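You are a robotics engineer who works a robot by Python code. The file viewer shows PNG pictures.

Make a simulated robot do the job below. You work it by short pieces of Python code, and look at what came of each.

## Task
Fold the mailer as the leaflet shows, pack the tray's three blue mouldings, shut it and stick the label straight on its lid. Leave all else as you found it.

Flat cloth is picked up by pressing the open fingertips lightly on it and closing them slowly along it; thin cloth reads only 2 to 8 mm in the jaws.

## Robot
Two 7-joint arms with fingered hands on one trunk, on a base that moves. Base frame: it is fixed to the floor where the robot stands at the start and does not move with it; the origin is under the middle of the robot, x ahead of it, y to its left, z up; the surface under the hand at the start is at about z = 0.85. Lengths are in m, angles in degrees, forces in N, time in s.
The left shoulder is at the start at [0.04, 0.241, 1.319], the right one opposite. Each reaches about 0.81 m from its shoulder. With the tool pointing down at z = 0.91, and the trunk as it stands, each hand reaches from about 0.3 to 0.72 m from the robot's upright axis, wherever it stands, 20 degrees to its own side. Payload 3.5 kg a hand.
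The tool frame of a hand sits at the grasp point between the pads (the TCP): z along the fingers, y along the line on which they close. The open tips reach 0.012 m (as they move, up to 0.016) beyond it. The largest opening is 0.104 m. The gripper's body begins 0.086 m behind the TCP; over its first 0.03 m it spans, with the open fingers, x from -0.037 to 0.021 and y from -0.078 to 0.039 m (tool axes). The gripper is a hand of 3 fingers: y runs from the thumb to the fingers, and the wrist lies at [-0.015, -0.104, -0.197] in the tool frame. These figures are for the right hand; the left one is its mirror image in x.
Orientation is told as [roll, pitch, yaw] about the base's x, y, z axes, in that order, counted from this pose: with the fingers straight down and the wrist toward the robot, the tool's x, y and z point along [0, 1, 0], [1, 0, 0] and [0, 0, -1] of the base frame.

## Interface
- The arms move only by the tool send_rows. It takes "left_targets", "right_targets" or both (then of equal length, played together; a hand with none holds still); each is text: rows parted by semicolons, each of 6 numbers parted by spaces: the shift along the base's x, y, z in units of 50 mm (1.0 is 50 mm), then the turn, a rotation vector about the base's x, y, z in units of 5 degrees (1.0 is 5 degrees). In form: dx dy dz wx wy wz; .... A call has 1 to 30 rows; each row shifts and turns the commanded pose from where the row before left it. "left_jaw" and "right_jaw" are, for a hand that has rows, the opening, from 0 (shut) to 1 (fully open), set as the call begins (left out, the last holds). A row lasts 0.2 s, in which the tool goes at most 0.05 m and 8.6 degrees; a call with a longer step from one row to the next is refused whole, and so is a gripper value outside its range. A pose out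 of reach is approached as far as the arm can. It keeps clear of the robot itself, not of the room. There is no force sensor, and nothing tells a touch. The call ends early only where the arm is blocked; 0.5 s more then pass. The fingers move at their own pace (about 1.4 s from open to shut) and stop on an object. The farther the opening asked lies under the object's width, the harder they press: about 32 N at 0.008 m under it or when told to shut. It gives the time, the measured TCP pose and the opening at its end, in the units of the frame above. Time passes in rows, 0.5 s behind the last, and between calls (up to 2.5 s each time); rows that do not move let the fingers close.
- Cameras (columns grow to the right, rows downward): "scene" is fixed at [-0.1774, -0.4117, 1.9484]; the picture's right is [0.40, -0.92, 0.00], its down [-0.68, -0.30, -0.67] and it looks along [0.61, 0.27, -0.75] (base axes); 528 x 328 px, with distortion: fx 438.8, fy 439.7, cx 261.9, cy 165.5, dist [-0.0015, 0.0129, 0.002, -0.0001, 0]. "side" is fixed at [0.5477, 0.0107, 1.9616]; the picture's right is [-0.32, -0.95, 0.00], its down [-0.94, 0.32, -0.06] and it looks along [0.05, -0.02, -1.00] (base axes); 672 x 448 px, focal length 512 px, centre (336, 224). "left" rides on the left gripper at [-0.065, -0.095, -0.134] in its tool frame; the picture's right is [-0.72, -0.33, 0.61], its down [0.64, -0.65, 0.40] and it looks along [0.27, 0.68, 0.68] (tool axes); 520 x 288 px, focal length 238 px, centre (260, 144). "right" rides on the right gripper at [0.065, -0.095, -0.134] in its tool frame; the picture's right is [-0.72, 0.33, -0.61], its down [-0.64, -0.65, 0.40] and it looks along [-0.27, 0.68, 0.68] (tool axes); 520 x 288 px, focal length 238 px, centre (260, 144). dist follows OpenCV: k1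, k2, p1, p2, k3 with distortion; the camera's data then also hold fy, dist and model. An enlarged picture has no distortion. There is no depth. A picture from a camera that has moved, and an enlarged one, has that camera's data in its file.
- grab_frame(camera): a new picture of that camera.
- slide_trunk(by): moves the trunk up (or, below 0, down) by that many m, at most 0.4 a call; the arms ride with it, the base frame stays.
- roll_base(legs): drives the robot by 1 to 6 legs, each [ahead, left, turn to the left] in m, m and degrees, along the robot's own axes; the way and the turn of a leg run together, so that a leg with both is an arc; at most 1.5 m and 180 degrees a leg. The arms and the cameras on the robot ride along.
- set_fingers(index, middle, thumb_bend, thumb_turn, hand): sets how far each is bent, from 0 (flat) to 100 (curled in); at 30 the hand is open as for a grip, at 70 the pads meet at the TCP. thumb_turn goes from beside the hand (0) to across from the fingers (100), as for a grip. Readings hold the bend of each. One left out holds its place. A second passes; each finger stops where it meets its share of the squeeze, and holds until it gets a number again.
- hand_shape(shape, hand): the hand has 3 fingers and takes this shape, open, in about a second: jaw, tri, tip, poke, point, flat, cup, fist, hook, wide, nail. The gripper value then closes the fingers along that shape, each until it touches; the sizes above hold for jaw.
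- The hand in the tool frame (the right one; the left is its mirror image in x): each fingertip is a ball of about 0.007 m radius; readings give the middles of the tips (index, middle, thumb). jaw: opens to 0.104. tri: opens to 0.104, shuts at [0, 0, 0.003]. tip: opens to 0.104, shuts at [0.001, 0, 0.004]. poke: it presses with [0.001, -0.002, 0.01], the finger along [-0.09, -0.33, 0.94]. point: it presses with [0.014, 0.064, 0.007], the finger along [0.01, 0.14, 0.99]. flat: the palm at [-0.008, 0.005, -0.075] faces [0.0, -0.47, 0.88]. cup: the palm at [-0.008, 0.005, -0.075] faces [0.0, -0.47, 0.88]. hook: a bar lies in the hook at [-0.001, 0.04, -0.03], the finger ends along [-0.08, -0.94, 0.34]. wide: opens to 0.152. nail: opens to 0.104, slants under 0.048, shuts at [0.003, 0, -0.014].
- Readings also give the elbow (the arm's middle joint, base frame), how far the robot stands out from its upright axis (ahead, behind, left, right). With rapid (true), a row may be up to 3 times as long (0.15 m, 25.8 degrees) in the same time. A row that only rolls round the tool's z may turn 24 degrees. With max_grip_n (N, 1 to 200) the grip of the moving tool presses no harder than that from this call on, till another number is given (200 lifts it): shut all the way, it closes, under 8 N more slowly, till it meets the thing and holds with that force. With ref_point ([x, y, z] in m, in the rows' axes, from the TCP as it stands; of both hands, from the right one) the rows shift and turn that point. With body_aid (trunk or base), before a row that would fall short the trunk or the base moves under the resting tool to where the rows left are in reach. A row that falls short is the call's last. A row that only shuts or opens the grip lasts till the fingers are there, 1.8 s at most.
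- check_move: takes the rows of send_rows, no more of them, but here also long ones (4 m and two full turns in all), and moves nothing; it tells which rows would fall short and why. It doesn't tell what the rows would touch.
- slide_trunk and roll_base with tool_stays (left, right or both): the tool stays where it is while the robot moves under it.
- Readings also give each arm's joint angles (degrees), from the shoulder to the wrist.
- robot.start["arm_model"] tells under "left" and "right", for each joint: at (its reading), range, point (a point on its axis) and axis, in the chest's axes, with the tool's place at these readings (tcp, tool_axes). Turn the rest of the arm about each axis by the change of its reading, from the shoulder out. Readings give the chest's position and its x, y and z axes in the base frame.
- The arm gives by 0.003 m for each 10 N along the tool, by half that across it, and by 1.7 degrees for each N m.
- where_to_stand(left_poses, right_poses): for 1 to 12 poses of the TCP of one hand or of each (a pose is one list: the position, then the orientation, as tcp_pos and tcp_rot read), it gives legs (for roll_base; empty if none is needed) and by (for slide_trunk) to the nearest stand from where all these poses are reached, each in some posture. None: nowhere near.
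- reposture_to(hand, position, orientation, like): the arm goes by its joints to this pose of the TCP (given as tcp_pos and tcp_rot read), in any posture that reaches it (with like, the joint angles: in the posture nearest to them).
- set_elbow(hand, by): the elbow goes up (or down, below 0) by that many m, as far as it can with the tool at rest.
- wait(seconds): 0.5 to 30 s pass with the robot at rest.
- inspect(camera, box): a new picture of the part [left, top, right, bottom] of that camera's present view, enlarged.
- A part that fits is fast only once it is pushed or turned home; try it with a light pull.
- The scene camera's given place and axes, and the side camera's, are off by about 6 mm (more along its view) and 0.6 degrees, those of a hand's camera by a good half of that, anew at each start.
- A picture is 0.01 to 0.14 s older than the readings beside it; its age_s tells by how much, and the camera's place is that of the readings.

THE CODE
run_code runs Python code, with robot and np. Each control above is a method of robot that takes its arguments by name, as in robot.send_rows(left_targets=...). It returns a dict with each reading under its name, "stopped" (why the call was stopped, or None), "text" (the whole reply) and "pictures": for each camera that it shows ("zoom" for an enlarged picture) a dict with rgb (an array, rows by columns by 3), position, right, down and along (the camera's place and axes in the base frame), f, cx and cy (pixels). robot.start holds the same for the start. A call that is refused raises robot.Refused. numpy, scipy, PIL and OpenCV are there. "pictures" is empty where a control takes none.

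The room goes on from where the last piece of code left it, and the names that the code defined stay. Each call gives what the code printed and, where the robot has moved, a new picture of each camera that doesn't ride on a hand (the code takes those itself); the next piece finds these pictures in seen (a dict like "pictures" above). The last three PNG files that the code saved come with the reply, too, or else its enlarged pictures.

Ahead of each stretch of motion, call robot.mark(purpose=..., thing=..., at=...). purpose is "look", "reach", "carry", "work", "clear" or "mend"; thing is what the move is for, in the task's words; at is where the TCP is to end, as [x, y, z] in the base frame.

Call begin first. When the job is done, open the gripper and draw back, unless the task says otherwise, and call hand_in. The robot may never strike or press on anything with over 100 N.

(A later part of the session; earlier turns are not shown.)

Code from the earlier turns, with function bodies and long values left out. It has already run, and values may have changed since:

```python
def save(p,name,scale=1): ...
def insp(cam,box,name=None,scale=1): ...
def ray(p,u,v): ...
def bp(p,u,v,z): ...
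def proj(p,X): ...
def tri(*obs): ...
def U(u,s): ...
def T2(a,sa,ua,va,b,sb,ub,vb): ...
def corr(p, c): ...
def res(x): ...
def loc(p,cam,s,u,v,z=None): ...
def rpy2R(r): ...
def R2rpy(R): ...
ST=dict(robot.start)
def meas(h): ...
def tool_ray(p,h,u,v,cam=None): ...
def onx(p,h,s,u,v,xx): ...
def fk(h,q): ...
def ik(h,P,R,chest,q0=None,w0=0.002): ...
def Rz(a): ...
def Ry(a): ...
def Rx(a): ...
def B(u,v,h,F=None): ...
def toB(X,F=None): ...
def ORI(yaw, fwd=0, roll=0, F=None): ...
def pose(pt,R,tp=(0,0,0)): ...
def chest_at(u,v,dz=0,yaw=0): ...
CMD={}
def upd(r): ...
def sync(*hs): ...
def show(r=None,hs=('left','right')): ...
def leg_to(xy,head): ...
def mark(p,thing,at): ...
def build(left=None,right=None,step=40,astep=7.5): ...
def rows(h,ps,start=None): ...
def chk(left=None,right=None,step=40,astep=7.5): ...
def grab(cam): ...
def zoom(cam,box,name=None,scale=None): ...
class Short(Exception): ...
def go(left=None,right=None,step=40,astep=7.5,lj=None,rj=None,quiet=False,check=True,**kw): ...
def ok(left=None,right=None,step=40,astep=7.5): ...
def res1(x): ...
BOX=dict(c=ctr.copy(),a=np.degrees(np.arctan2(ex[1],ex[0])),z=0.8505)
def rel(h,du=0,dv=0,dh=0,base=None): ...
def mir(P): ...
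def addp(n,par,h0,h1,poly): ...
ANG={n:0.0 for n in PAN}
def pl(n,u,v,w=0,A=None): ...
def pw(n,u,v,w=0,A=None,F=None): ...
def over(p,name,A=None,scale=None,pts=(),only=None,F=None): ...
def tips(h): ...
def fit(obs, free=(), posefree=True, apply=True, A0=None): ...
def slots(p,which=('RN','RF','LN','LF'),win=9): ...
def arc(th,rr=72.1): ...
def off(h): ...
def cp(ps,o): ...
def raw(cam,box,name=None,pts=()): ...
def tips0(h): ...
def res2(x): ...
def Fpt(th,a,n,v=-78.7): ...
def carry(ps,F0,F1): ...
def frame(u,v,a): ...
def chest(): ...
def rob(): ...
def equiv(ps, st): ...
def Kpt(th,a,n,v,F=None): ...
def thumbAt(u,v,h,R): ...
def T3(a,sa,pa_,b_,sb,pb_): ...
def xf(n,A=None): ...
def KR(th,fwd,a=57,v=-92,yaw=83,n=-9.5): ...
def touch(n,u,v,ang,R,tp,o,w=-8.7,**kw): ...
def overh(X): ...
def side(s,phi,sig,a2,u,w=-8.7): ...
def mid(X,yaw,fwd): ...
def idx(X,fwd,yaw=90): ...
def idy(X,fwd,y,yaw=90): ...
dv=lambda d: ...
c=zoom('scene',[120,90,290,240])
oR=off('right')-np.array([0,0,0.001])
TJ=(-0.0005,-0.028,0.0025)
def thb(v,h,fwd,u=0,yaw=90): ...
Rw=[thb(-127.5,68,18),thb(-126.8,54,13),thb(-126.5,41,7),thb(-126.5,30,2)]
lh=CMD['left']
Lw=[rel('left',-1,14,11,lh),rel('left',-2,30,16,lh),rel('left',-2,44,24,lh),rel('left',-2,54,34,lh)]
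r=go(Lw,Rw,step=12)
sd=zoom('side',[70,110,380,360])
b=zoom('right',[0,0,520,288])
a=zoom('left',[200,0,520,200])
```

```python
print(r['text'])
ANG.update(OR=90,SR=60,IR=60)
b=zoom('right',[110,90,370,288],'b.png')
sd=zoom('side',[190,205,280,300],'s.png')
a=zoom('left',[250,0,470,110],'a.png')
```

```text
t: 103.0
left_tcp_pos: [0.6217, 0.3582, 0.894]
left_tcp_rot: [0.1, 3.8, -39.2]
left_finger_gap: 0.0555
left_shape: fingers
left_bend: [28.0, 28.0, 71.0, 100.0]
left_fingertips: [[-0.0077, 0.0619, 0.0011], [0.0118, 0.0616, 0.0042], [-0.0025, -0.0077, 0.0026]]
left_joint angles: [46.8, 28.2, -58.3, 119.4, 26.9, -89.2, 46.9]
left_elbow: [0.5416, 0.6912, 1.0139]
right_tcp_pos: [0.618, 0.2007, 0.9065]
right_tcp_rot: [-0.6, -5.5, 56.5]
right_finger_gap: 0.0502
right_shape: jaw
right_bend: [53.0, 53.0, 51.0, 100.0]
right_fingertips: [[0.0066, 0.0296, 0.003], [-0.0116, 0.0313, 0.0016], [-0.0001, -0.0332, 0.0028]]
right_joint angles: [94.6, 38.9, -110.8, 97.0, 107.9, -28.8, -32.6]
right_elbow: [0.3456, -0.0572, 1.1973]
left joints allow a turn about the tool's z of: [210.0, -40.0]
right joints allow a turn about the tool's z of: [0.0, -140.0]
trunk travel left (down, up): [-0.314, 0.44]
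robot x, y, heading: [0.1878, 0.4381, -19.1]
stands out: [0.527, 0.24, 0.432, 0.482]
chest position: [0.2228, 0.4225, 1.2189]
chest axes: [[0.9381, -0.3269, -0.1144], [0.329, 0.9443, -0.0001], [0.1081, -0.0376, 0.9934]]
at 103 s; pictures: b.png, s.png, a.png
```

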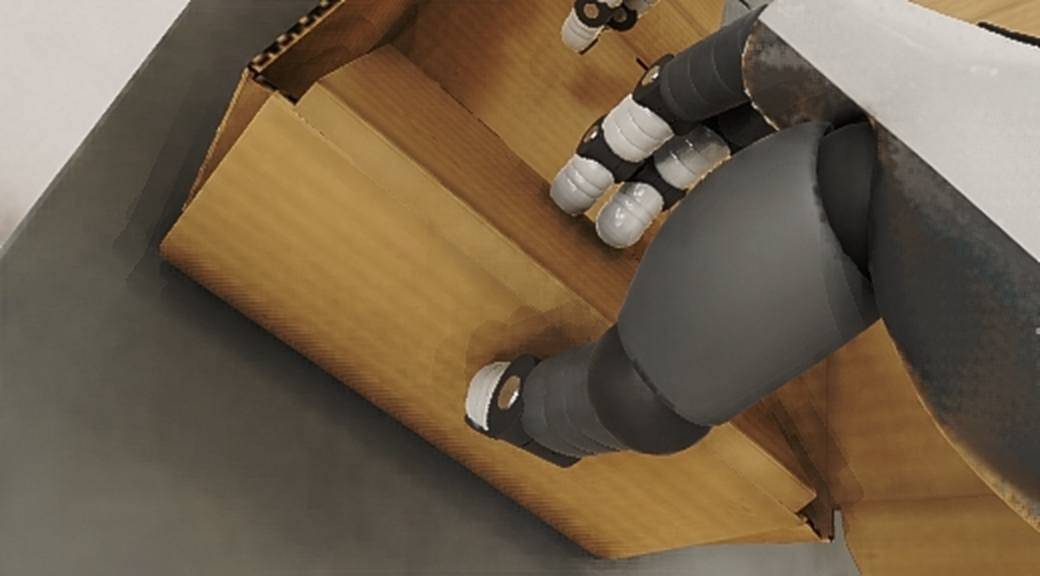

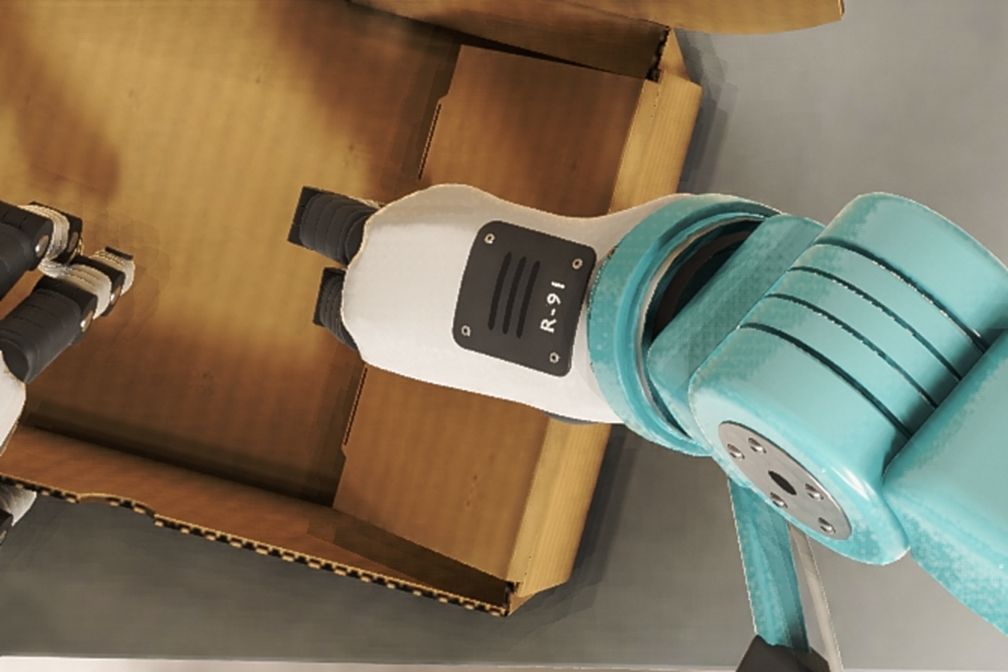

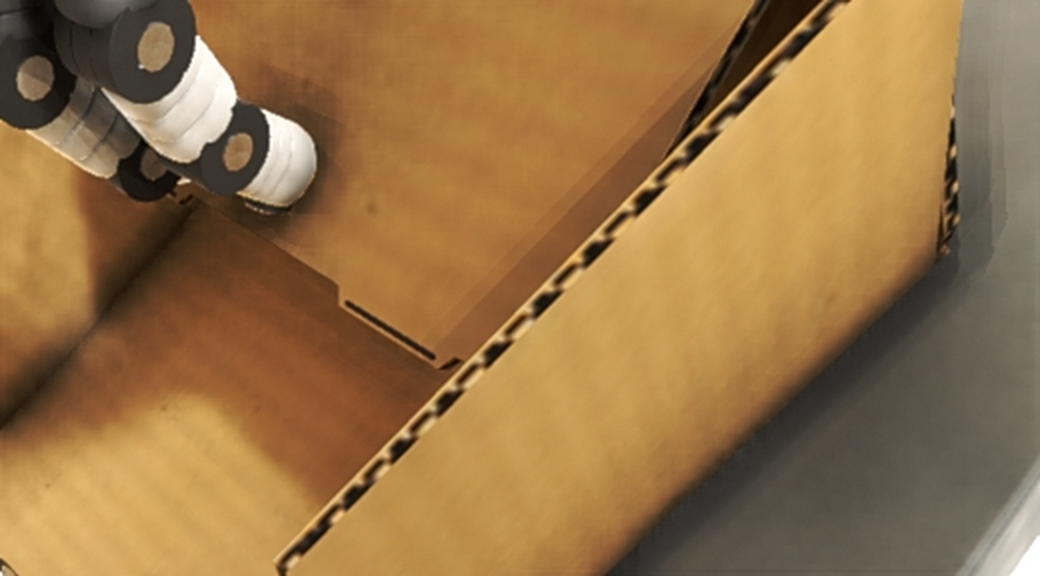

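```python
b1=zoom('right',[125,100,205,165],'b1.png')
s1=zoom('side',[236,200,278,232],'s1.png')
s2=zoom('side',[218,265,262,297],'s2.png')
```

```text
at 103 s; pictures: b1.png, s1.png, s2.png
```

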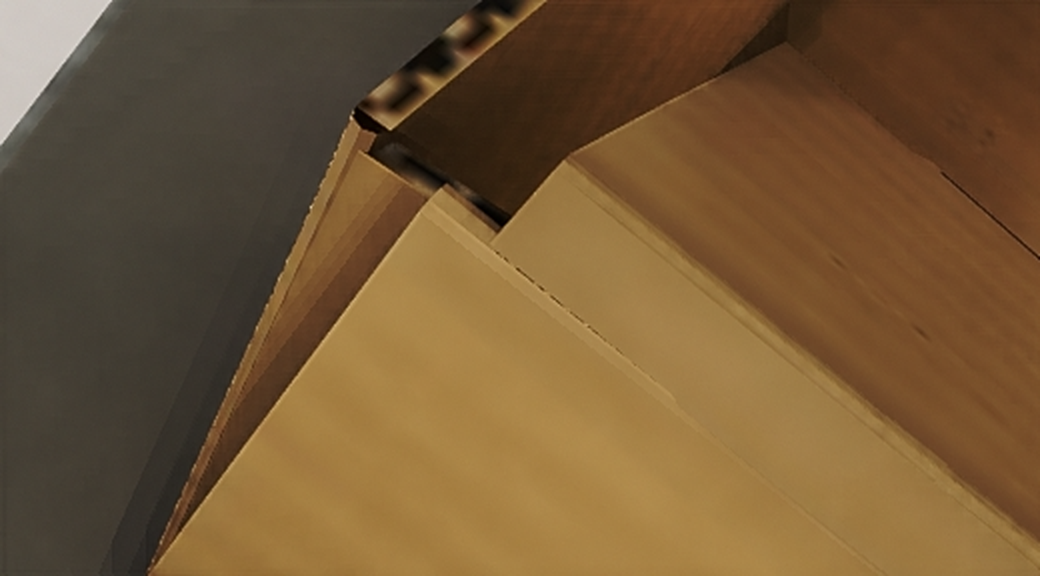

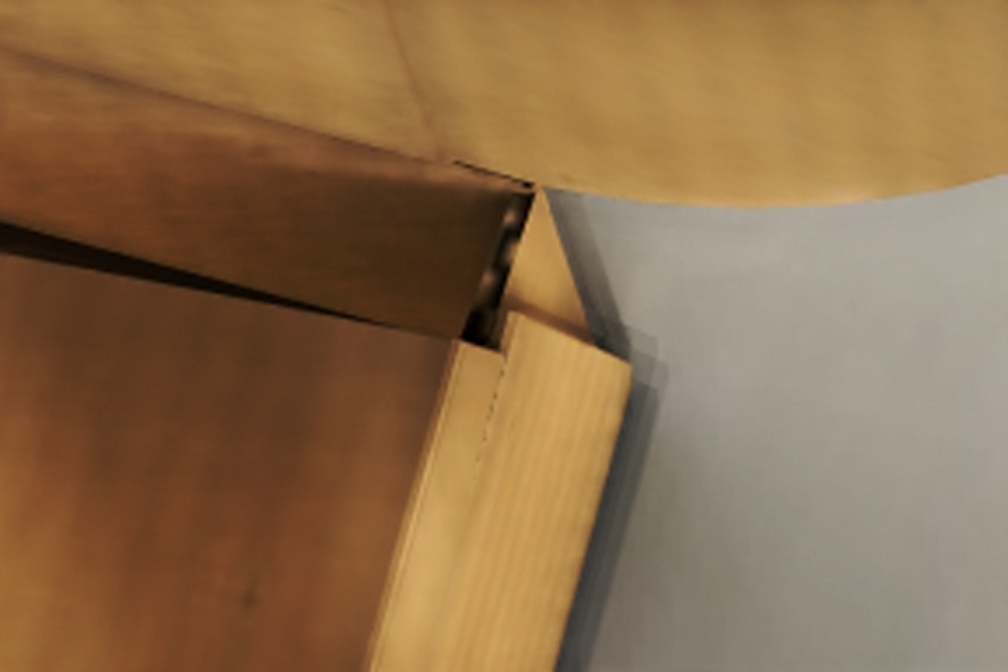

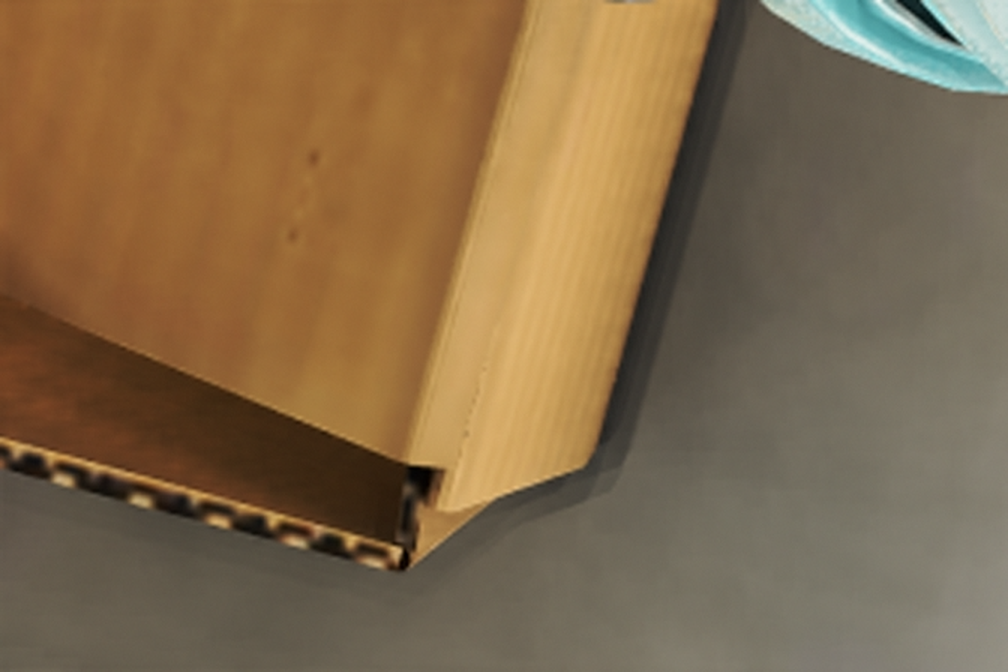

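```python
w=-1.2
ob=[(b1,2,425,205,'OR',-77.5,-190.8,w),(b1,2,150,572,'OR',-77.5,-117.6,w),(b1,2,568,158,'SR',-73.2,-197.2,w),(b1,2,495,245,'SR',-73.2,-190.8,w),(b1,2,785,42,'IR',-70.7,-267.7,w)]
ob2=[(s1,1.5,512,312,'OR',77.5,-190.8,w),(s1,1.5,500,352,'SR',73.2,-190.8,w),(s1,1.5,457,340,'SR',73.2,-197.2,w),(s2,1.5,410,465,'SR',-73.2,-197.2,w),(s2,1.5,445,468,'SR',-73.2,-190.8,w),(s2,1.5,440,510,'OR',-77.5,-190.8,w),(s2,1.5,590,465,'OR',-77.5,-117.6,w),(s1,1.5,632,365,'OR',77.5,-117.6,w),(sd,1.5,462,45,'IR',70.7,-267.7,w),(sd,1.5,333,506,'IR',-70.7,-267.7,w)]
fit(ob2,free=('OR','SR','IR'),apply=False);fit(ob,free=('OR','SR','IR'),apply=False);fit(ob+ob2,free=('OR','SR','IR'),apply=False)
b2=zoom('right',[270,225,350,288],'b2.png')
b3=zoom('right',[200,185,300,260],'b3.png')
```

```text
pose [-26.8   1.5] -15.15 {'OR': 91.2, 'SR': 26.8, 'IR': 94.4} res mm [-0.1  0.2 -0.3  0.4  0.1  0.4 -0.3 -0.4  0.4 -0.3 -0.  -0.2  0.  -0.7  0.1  0.2  0.  -0.3 -0.   0.7]
pose [-25.2  10.1] -15.6 {'OR': 83.0, 'SR': 59.6, 'IR': 69.0} res mm [-0.3 -0.3  1.1  1.1 -0.3 -0.1 -0.3 -0.7 -0.1 -0.1]
pose [-26.1   4.2] -15.4 {'OR': 88.6, 'SR': 33.7, 'IR': 90.1} res mm [ 1.5 -0.4 -2.2  6.   0.8  0.3  1.1 -0.4  0.6  0.4  0.6  1.   0.3  1.2  0.4  1.1 -0.6  0.   0.4  0.2 -0.   0.4 -3.1 -1.  -2.4  0.1  0.3  0.1 -0.3  0.9]
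at 103 s; pictures: b2.png, b3.png
```

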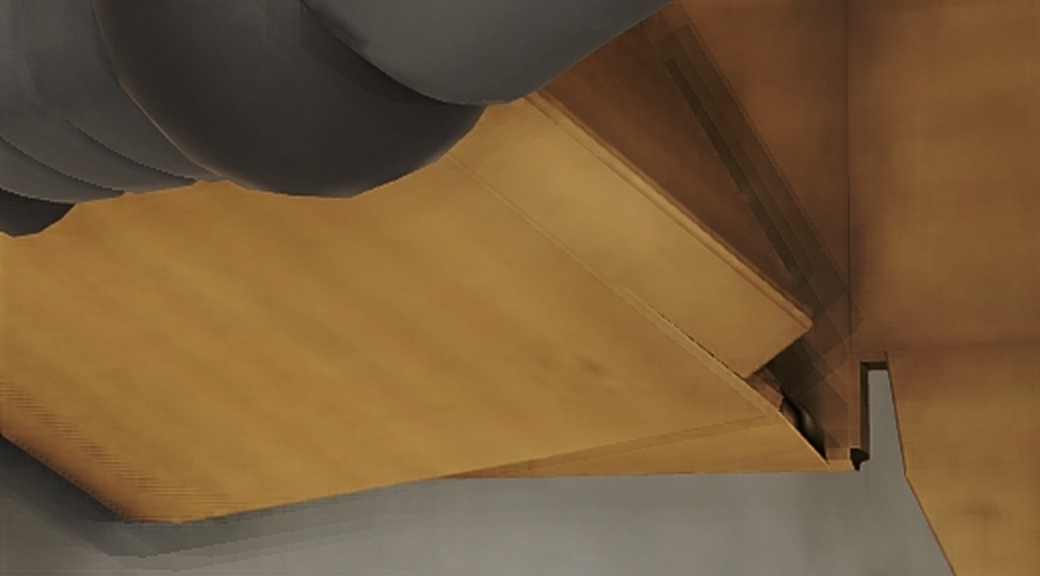

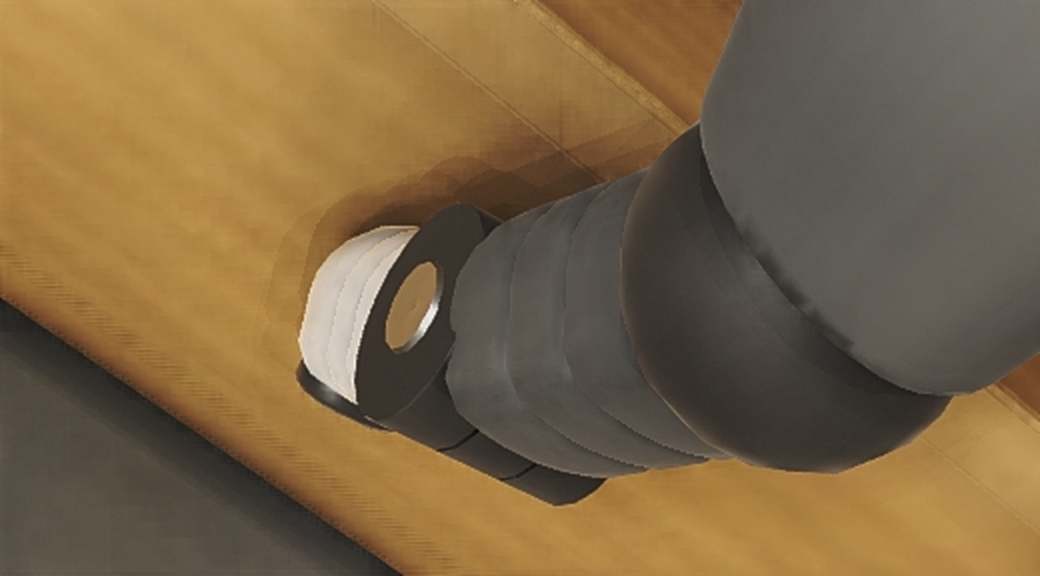

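```python
fit(ob2,free=('OR','SR','IR'))
oR=Rz(BOX['a'])@np.array([1.2,-0.5,2.4])/1000;oL=off('left')
LT=(0.002,0.028,0.0035)
def lidpt(K,lid,a,v,w,D=0):
    A=dict(ANG);A.update(K=K,lid=lid,DL=D);return pw('DL',76.5+a,v,w,A)
def lf(X,yaw=-8,fwd=25): return cp(pose(X,ORI(yaw,fwd),LT),oL)
X0=lidpt(78,-1,184,144,-15);print(toB(X0),toB(lidpt(78,-1,202,144,0)),toB(lidpt(89,7,184,144,-8.7,4)))
up=np.array([0,0,1e-3])
Lw=[rel('left',0,8,55),lf(B(20,125,190),-8,18),lf(X0+42*up-Rz(BOX['a'])@[.02,0,0]),lf(X0+36*up),lf(X0)]
Rw=[thb(-126.5,66,15,u=-4)]
print(ok(Lw+[lf(lidpt(89,7,184,144,-8.7,4))],Rw))
q,e,el=ik('left',*Lw[-1],chest(),ST['left_joint angles']);print(np.round(q),e)
```

```text
pose [-26.8   1.5] -15.15 {'OR': 91.2, 'SR': 26.8, 'IR': 94.4} res mm [-0.1  0.2 -0.3  0.4  0.1  0.4 -0.3 -0.4  0.4 -0.3 -0.  -0.2  0.  -0.7  0.1  0.2  0.  -0.3 -0.   0.7]
[130.83067172 144.         177.90188362] [120.21206006 144.         198.78836457] [ 71.70102913 144.51626399 185.58466957]
['every row is in reach']
[ 59.  32. -48.  96.  33. -53.  28.] 0.00017060741409364203
at 103 s; pictures: scene, side
```

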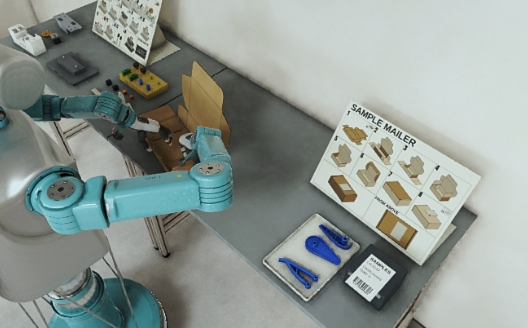

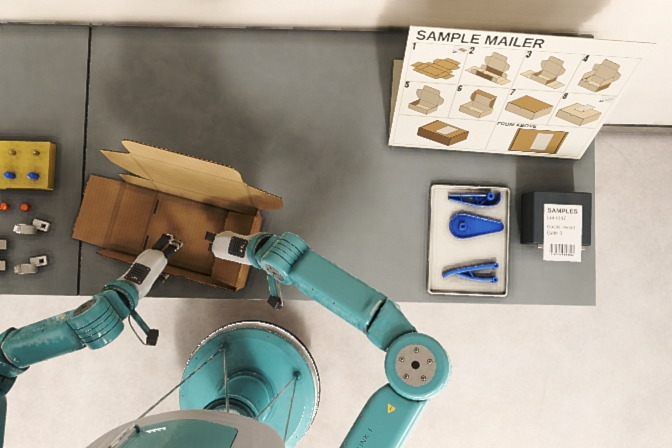

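```python
Lw=[rel('left',0,8,55),lf(B(20,125,190),-8,18),lf(X0+48*up-Rz(BOX['a'])@[.025,0,0]),lf(X0+44*up),lf(X0)]
mark('mend','mailer back wall',Lw[-1][0])
r=go(Lw,Rw,step=[20,40,40,25,22],lj=0.41)
Lw=[lf(lidpt(83,3,184,144,-8.7,2)),lf(lidpt(88.5,7,184,144,-8.7,4))]
r=go(Lw,step=16);show(None,['right'])
ANG.update(K=88.5,lid=7,DL=4,SR=20,IR=75)
sd=zoom('side',[70,110,380,360]);over(sd,'s.png',pts=tips('left'))
c=zoom('scene',[120,50,290,220]);over(c,'c.png',pts=tips('left'))
b=zoom('right',[0,0,520,288],'b.png')
```

```text
left tcp [105.  144.4 168.3] gap 0.0439  err(meas-cmd) [ 0.1 -3.8  1.1] mm 0.2 deg q [ 57  30 -44  96  31 -56  26]
    tips [[131.0, 134.5, 176.0], [132.9, 151.6, 176.7], [80.7, 147.6, 153.9]] [54.0, 54.0, 52.0, 100.0]
right tcp [  -5.  -100.    76.3] gap 0.0308  err(meas-cmd) [ 0.7 -0.4  3. ] mm 0.5 deg q [  87   47 -102  101  116  -27  -45]
    tips [[-11.5, -78.6, 78.5], [6.0, -75.6, 78.8], [-5.0, -119.8, 67.3]] [59.0, 57.0, 59.0, 100.0]
left tcp [ 47.  146.8 177.8] gap 0.0439  err(meas-cmd) [-0.4 -1.9  2.8] mm 0.2 deg q [ 51  38 -42 112  31 -61  32]
    tips [[74.0, 137.1, 186.5], [74.8, 154.1, 186.3], [22.7, 150.0, 163.3]] [54.0, 54.0, 52.0, 100.0]
right tcp [ -5.1 -99.9  76.2] gap 0.0305  err(meas-cmd) [ 0.6 -0.3  2.9] mm 0.5 deg q [  87   47 -102  101  116  -27  -45]
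    tips [[-11.6, -78.5, 78.4], [5.9, -75.5, 78.7], [-5.1, -119.7, 67.2]] [59.0, 57.0, 59.0, 100.0]
at 108 s; pictures: scene, side, s.png, c.png, b.png
```

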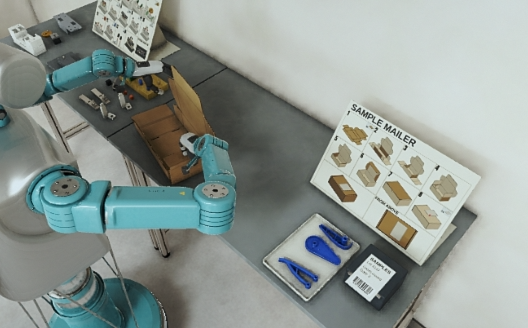

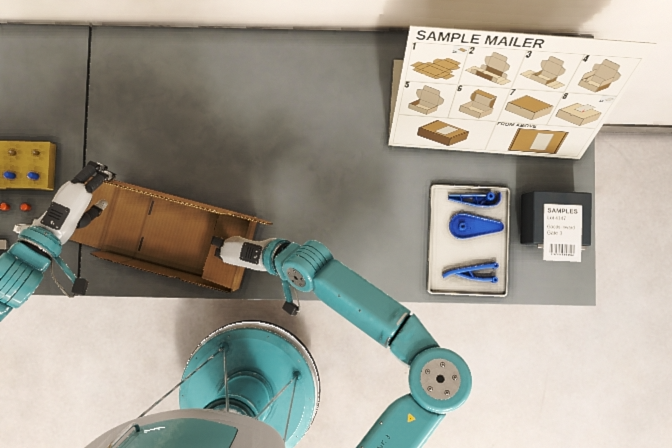

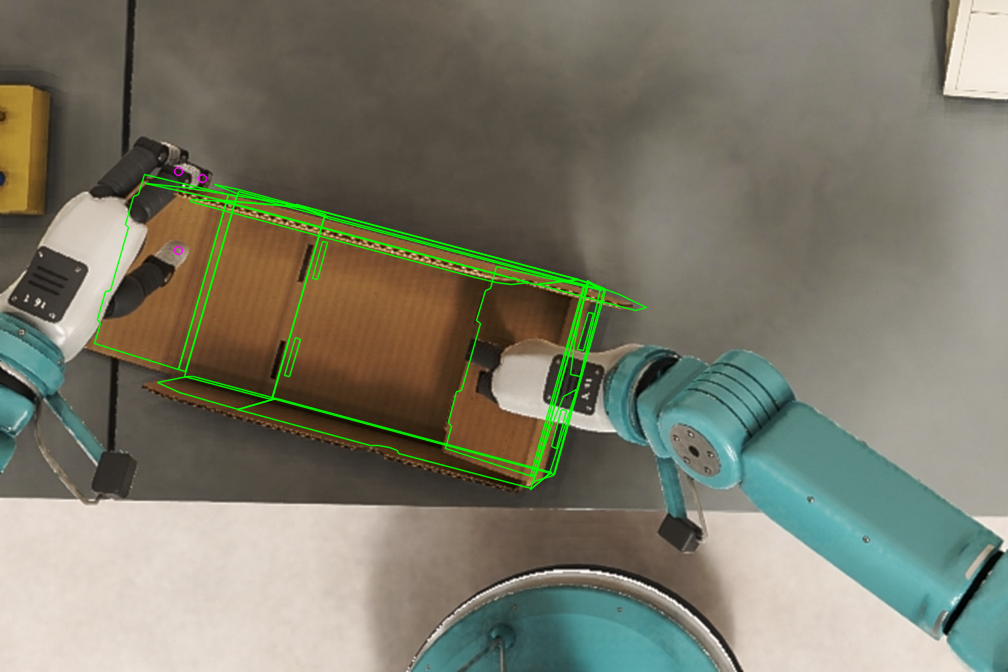

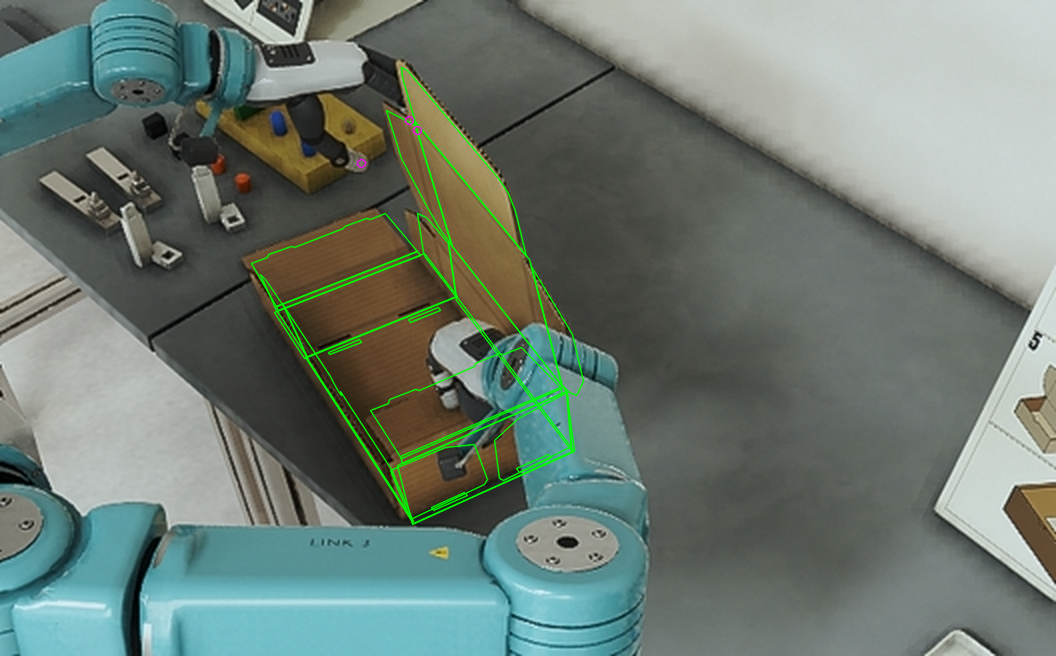

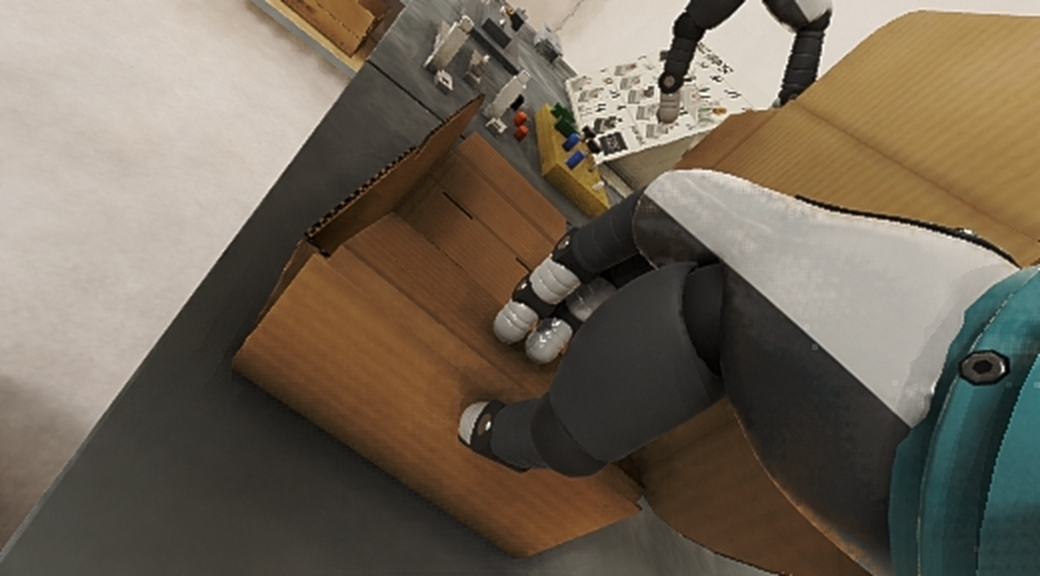

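```python
s1=zoom('side',[195,190,285,250],'s1.png')
s2=zoom('side',[180,245,270,305],'s2.png')
b1=zoom('right',[105,95,225,195],'b1.png')
```

```text
at 108 s; pictures: s1.png, s2.png, b1.png
```

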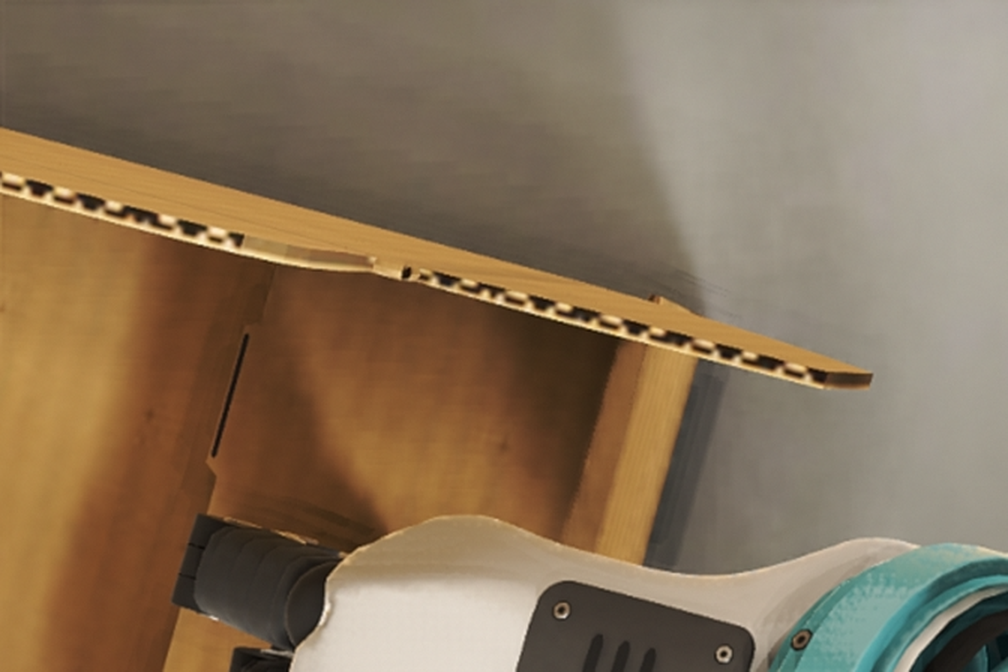

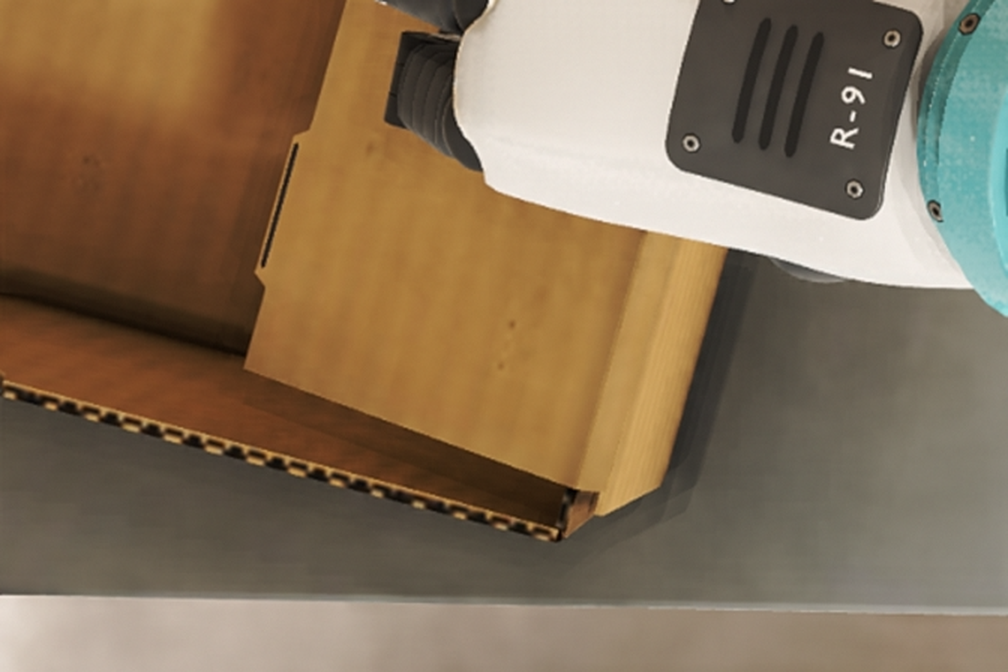

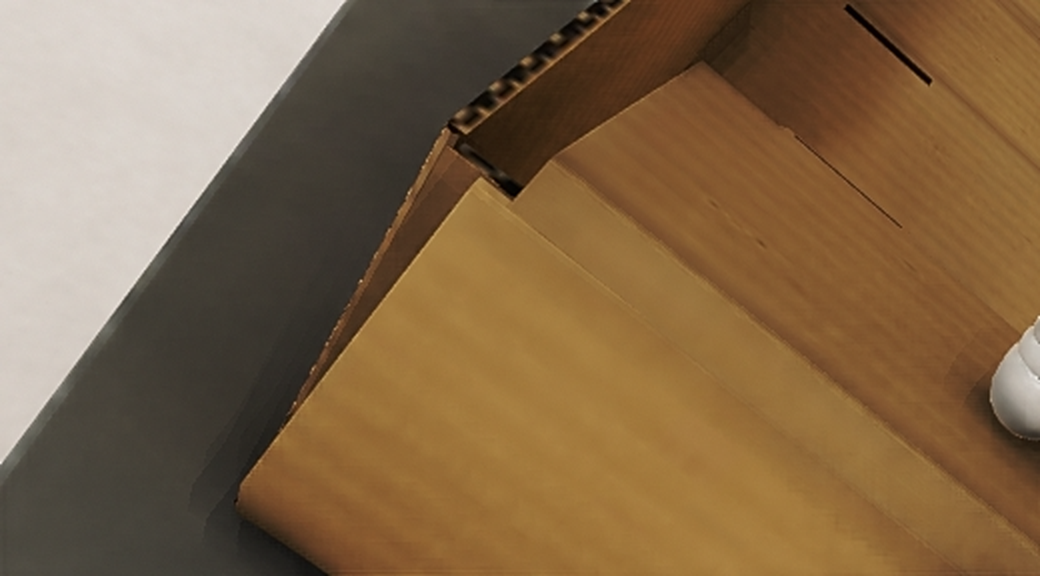

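```python
w=-1.2
ob=[(sd,1.5,306,263,'base',40.4,111.2),(sd,1.5,278,359,'base',-40.4,111.2),(sd,1.5,141,386,'FeL',-131.3,186.4,0),
(s2,1.5,245,367,'IR',-70.7,-267.7,w),(s2,1.5,574,487,'SR',-73.2,-197.2,w),(s2,1.5,599,492,'SR',-73.2,-190.8,w),(s2,1.5,597,515,'OR',-77.5,-190.8,w),(s2,1.5,661,487,'OR',-77.5,-117.6,w),(s2,1.5,560,535,'F',-148.6,-114.7,0),
(s1,1.5,871,380,'DR',269,-170,0),(s1,1.5,407,272,'lid',298,-106.8,0),(s1,1.5,657,299,'K',76.5,-116,w),(c,2,406,211,'KeL',131.3,186.4,0),(c,2,385,103,'DL',269,170,0)]
fit(ob,free=('OR','SR','IR','F','K','lid','DL'));show()
over(b1,'b1.png');over(zoom('scene',[120,80,250,220]),'c.png')
```

```text
pose [-29.2  12.2] -15.08 {'OR': 88.6, 'SR': 39.8, 'IR': 70.9, 'F': 84.6, 'K': 91.0, 'lid': 1.1, 'DL': 0.8} res mm [ 0.   0.2  0.4  0.9  1.2  0.1 -0.   0.2 -0.  -0.1  0.3 -0.4 -0.1 -0.3  0.3 -1.2 -0.4  0.  -7.9  0.1 -0.1 -1.8  7.1  3.1  0.3 -0.8 -0.4 -1. ]
left tcp [ 52.3 137.  177.8] gap 0.0439  err(meas-cmd) [-0.4 -1.9  2.8] mm 0.2 deg q [ 51  38 -42 112  31 -61  32]
    tips [[79.4, 127.3, 186.5], [80.2, 144.2, 186.3], [28.0, 140.2, 163.3]] [54.0, 54.0, 52.0, 100.0]
right tcp [  -0.  -109.6   76.2] gap 0.0305  err(meas-cmd) [ 0.6 -0.3  2.9] mm 0.5 deg q [  87   47 -102  101  116  -27  -45]
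    tips [[-6.5, -88.3, 78.4], [11.0, -85.3, 78.7], [-0.0, -129.5, 67.2]] [59.0, 57.0, 59.0, 100.0]
at 108 s; pictures: b1.png, c.png
```

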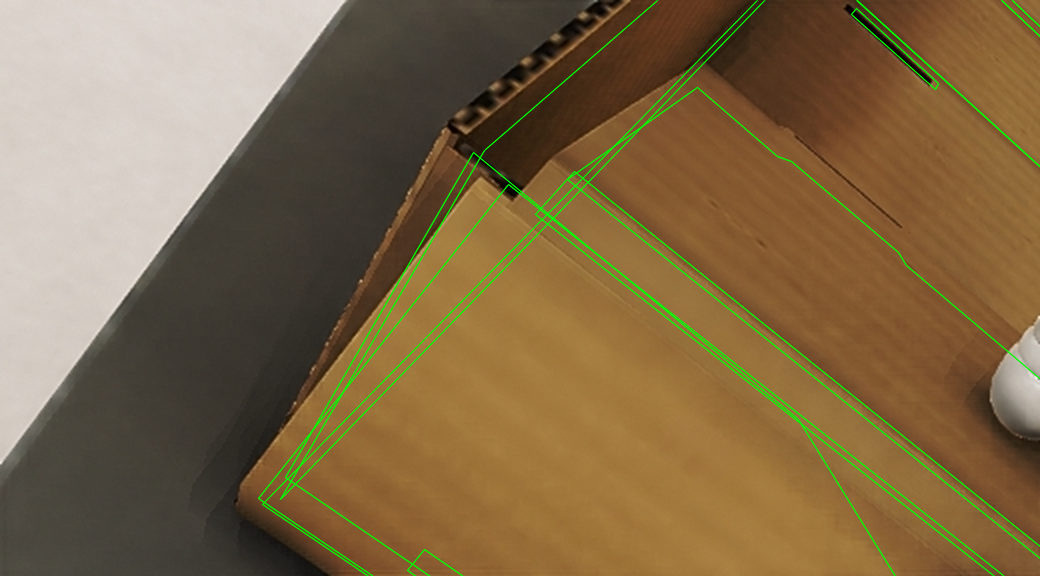

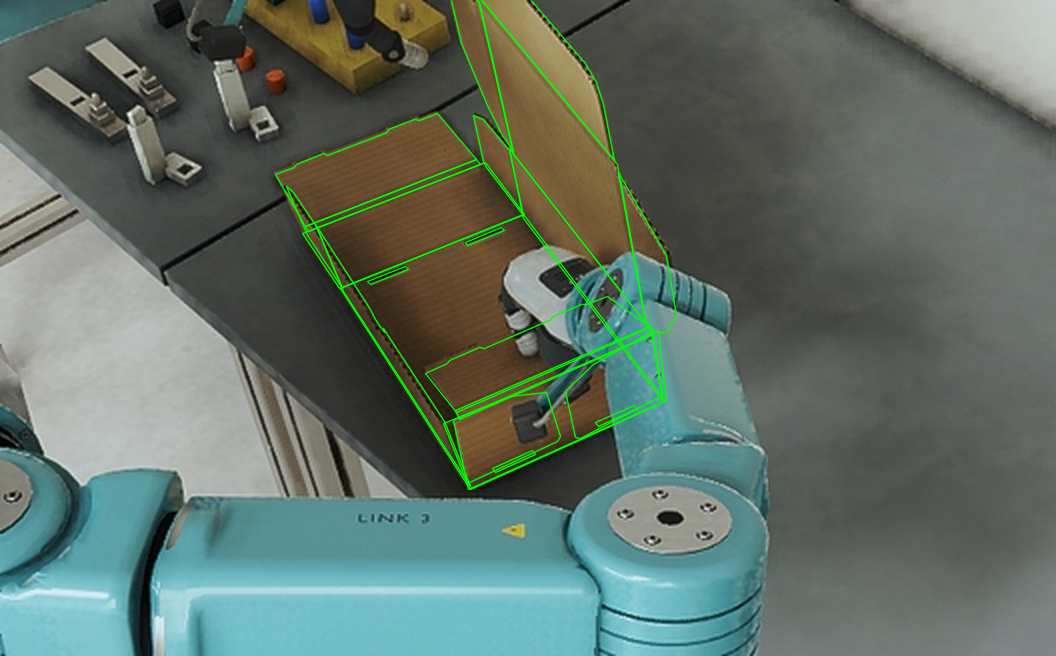

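```python
TJ=(0,-0.0225,0.0025)
mark('work','mailer right side wall',B(0,-114,28))
Rw=[thb(-128.5,58,12,u=-1),thb(-128,48,9,u=-1)]
r=go(None,Rw,step=10);print(ST['right_fingertips'])
s2=zoom('side',[180,245,270,305],'s2.png')
b1=zoom('right',[90,70,350,288],'b1.png')
```

```text
right tcp [  -1.1 -106.2   54.5] gap 0.031  err(meas-cmd) [ 1.1 -0.5  2.9] mm 0.4 deg q [  92   42 -109  100  111  -26  -37]
    tips [[-7.5, -84.7, 54.4], [10.0, -81.7, 54.3], [-1.2, -126.8, 47.7]] [59.0, 57.0, 59.0, 100.0]
[[0.0064, 0.0212, 0.0036], [-0.0111, 0.0241, 0.0041], [0.0, -0.0215, 0.0034]]
at 109 s; pictures: scene, side, s2.png, b1.png
```

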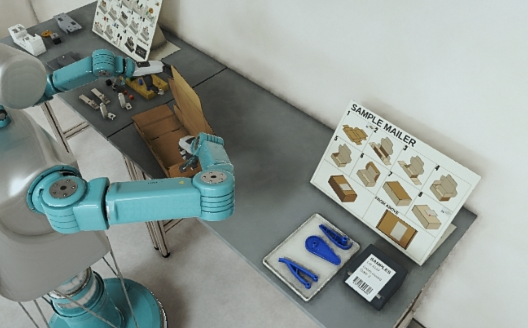

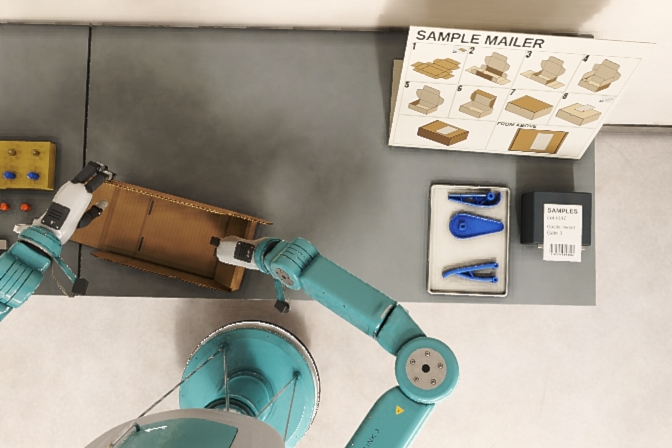

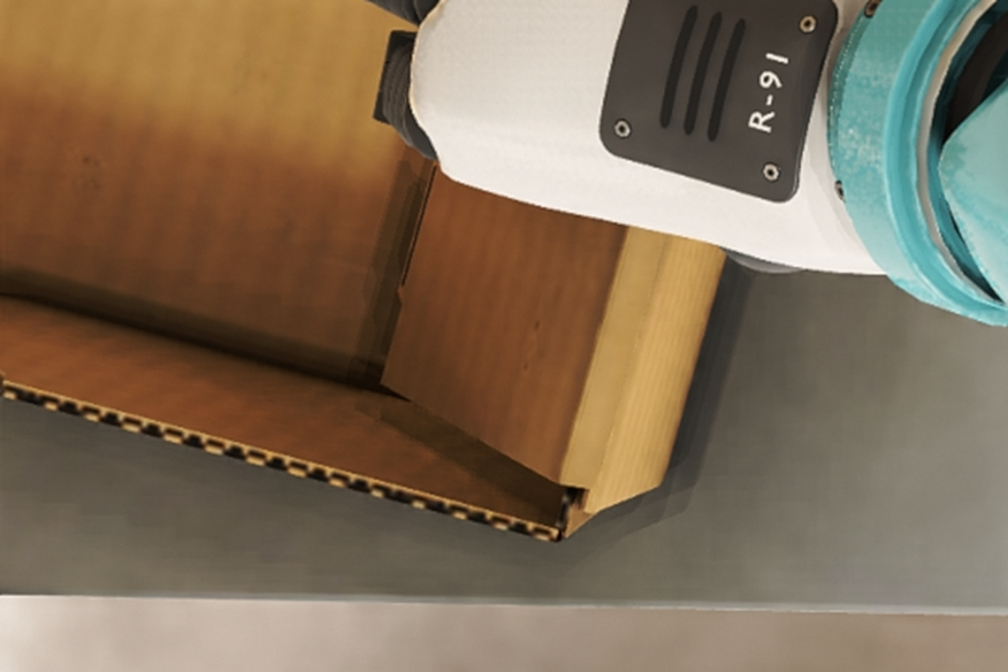

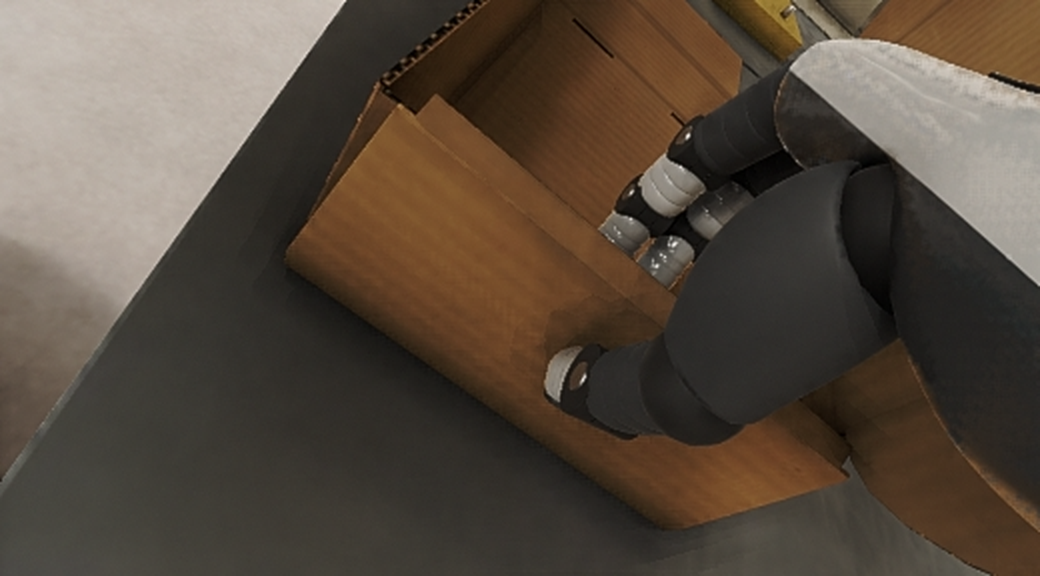

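```python
Rw=[thb(-127.5,38,6,u=-1),thb(-127.5,29,3,u=-1)]
r=go(None,Rw,step=10)
e=np.linalg.norm(off('right')-oR)*1000;print(e)
if e<5:
    RQ=CMD['right'][1]
    r=go(None,[cp(pose(B(-1,-110,29),RQ),oR),cp(pose(B(-1,-114.4,29),RQ),oR),None,None,None],step=10,rj=0.0);print(ST['right_fingertips'])
s2=zoom('side',[180,245,270,305],'s2.png')
b1=zoom('right',[90,70,350,288],'b1.png')
a=zoom('left',[0,0,520,288],'a.png')
```

```text
right tcp [  -0.6 -103.9   32.2] gap 0.0314  err(meas-cmd) [1.6 0.8 1.9] mm 0.4 deg q [  94   37 -114   97  106  -28  -30]
    tips [[-6.8, -81.2, 29.7], [10.6, -79.7, 29.4], [-1.5, -126.7, 27.3]] [59.0, 57.0, 59.0, 100.0]
1.4028851203259418
right tcp [  -1.4 -112.8   28.4] gap 0.014  err(meas-cmd) [0.8 1.1 1.8] mm 0.4 deg q [  93   38 -113   97  106  -28  -32]
    tips [[-4.6, -101.4, 26.3], [9.5, -100.4, 27.0], [-1.5, -119.4, 26.6]] [68.0, 68.0, 66.0, 100.0]
[[0.0032, 0.0113, 0.0028], [-0.0109, 0.0124, 0.002], [0.0, -0.0067, 0.0014]]
at 112 s; pictures: scene, side, s2.png, b1.png, a.png
```

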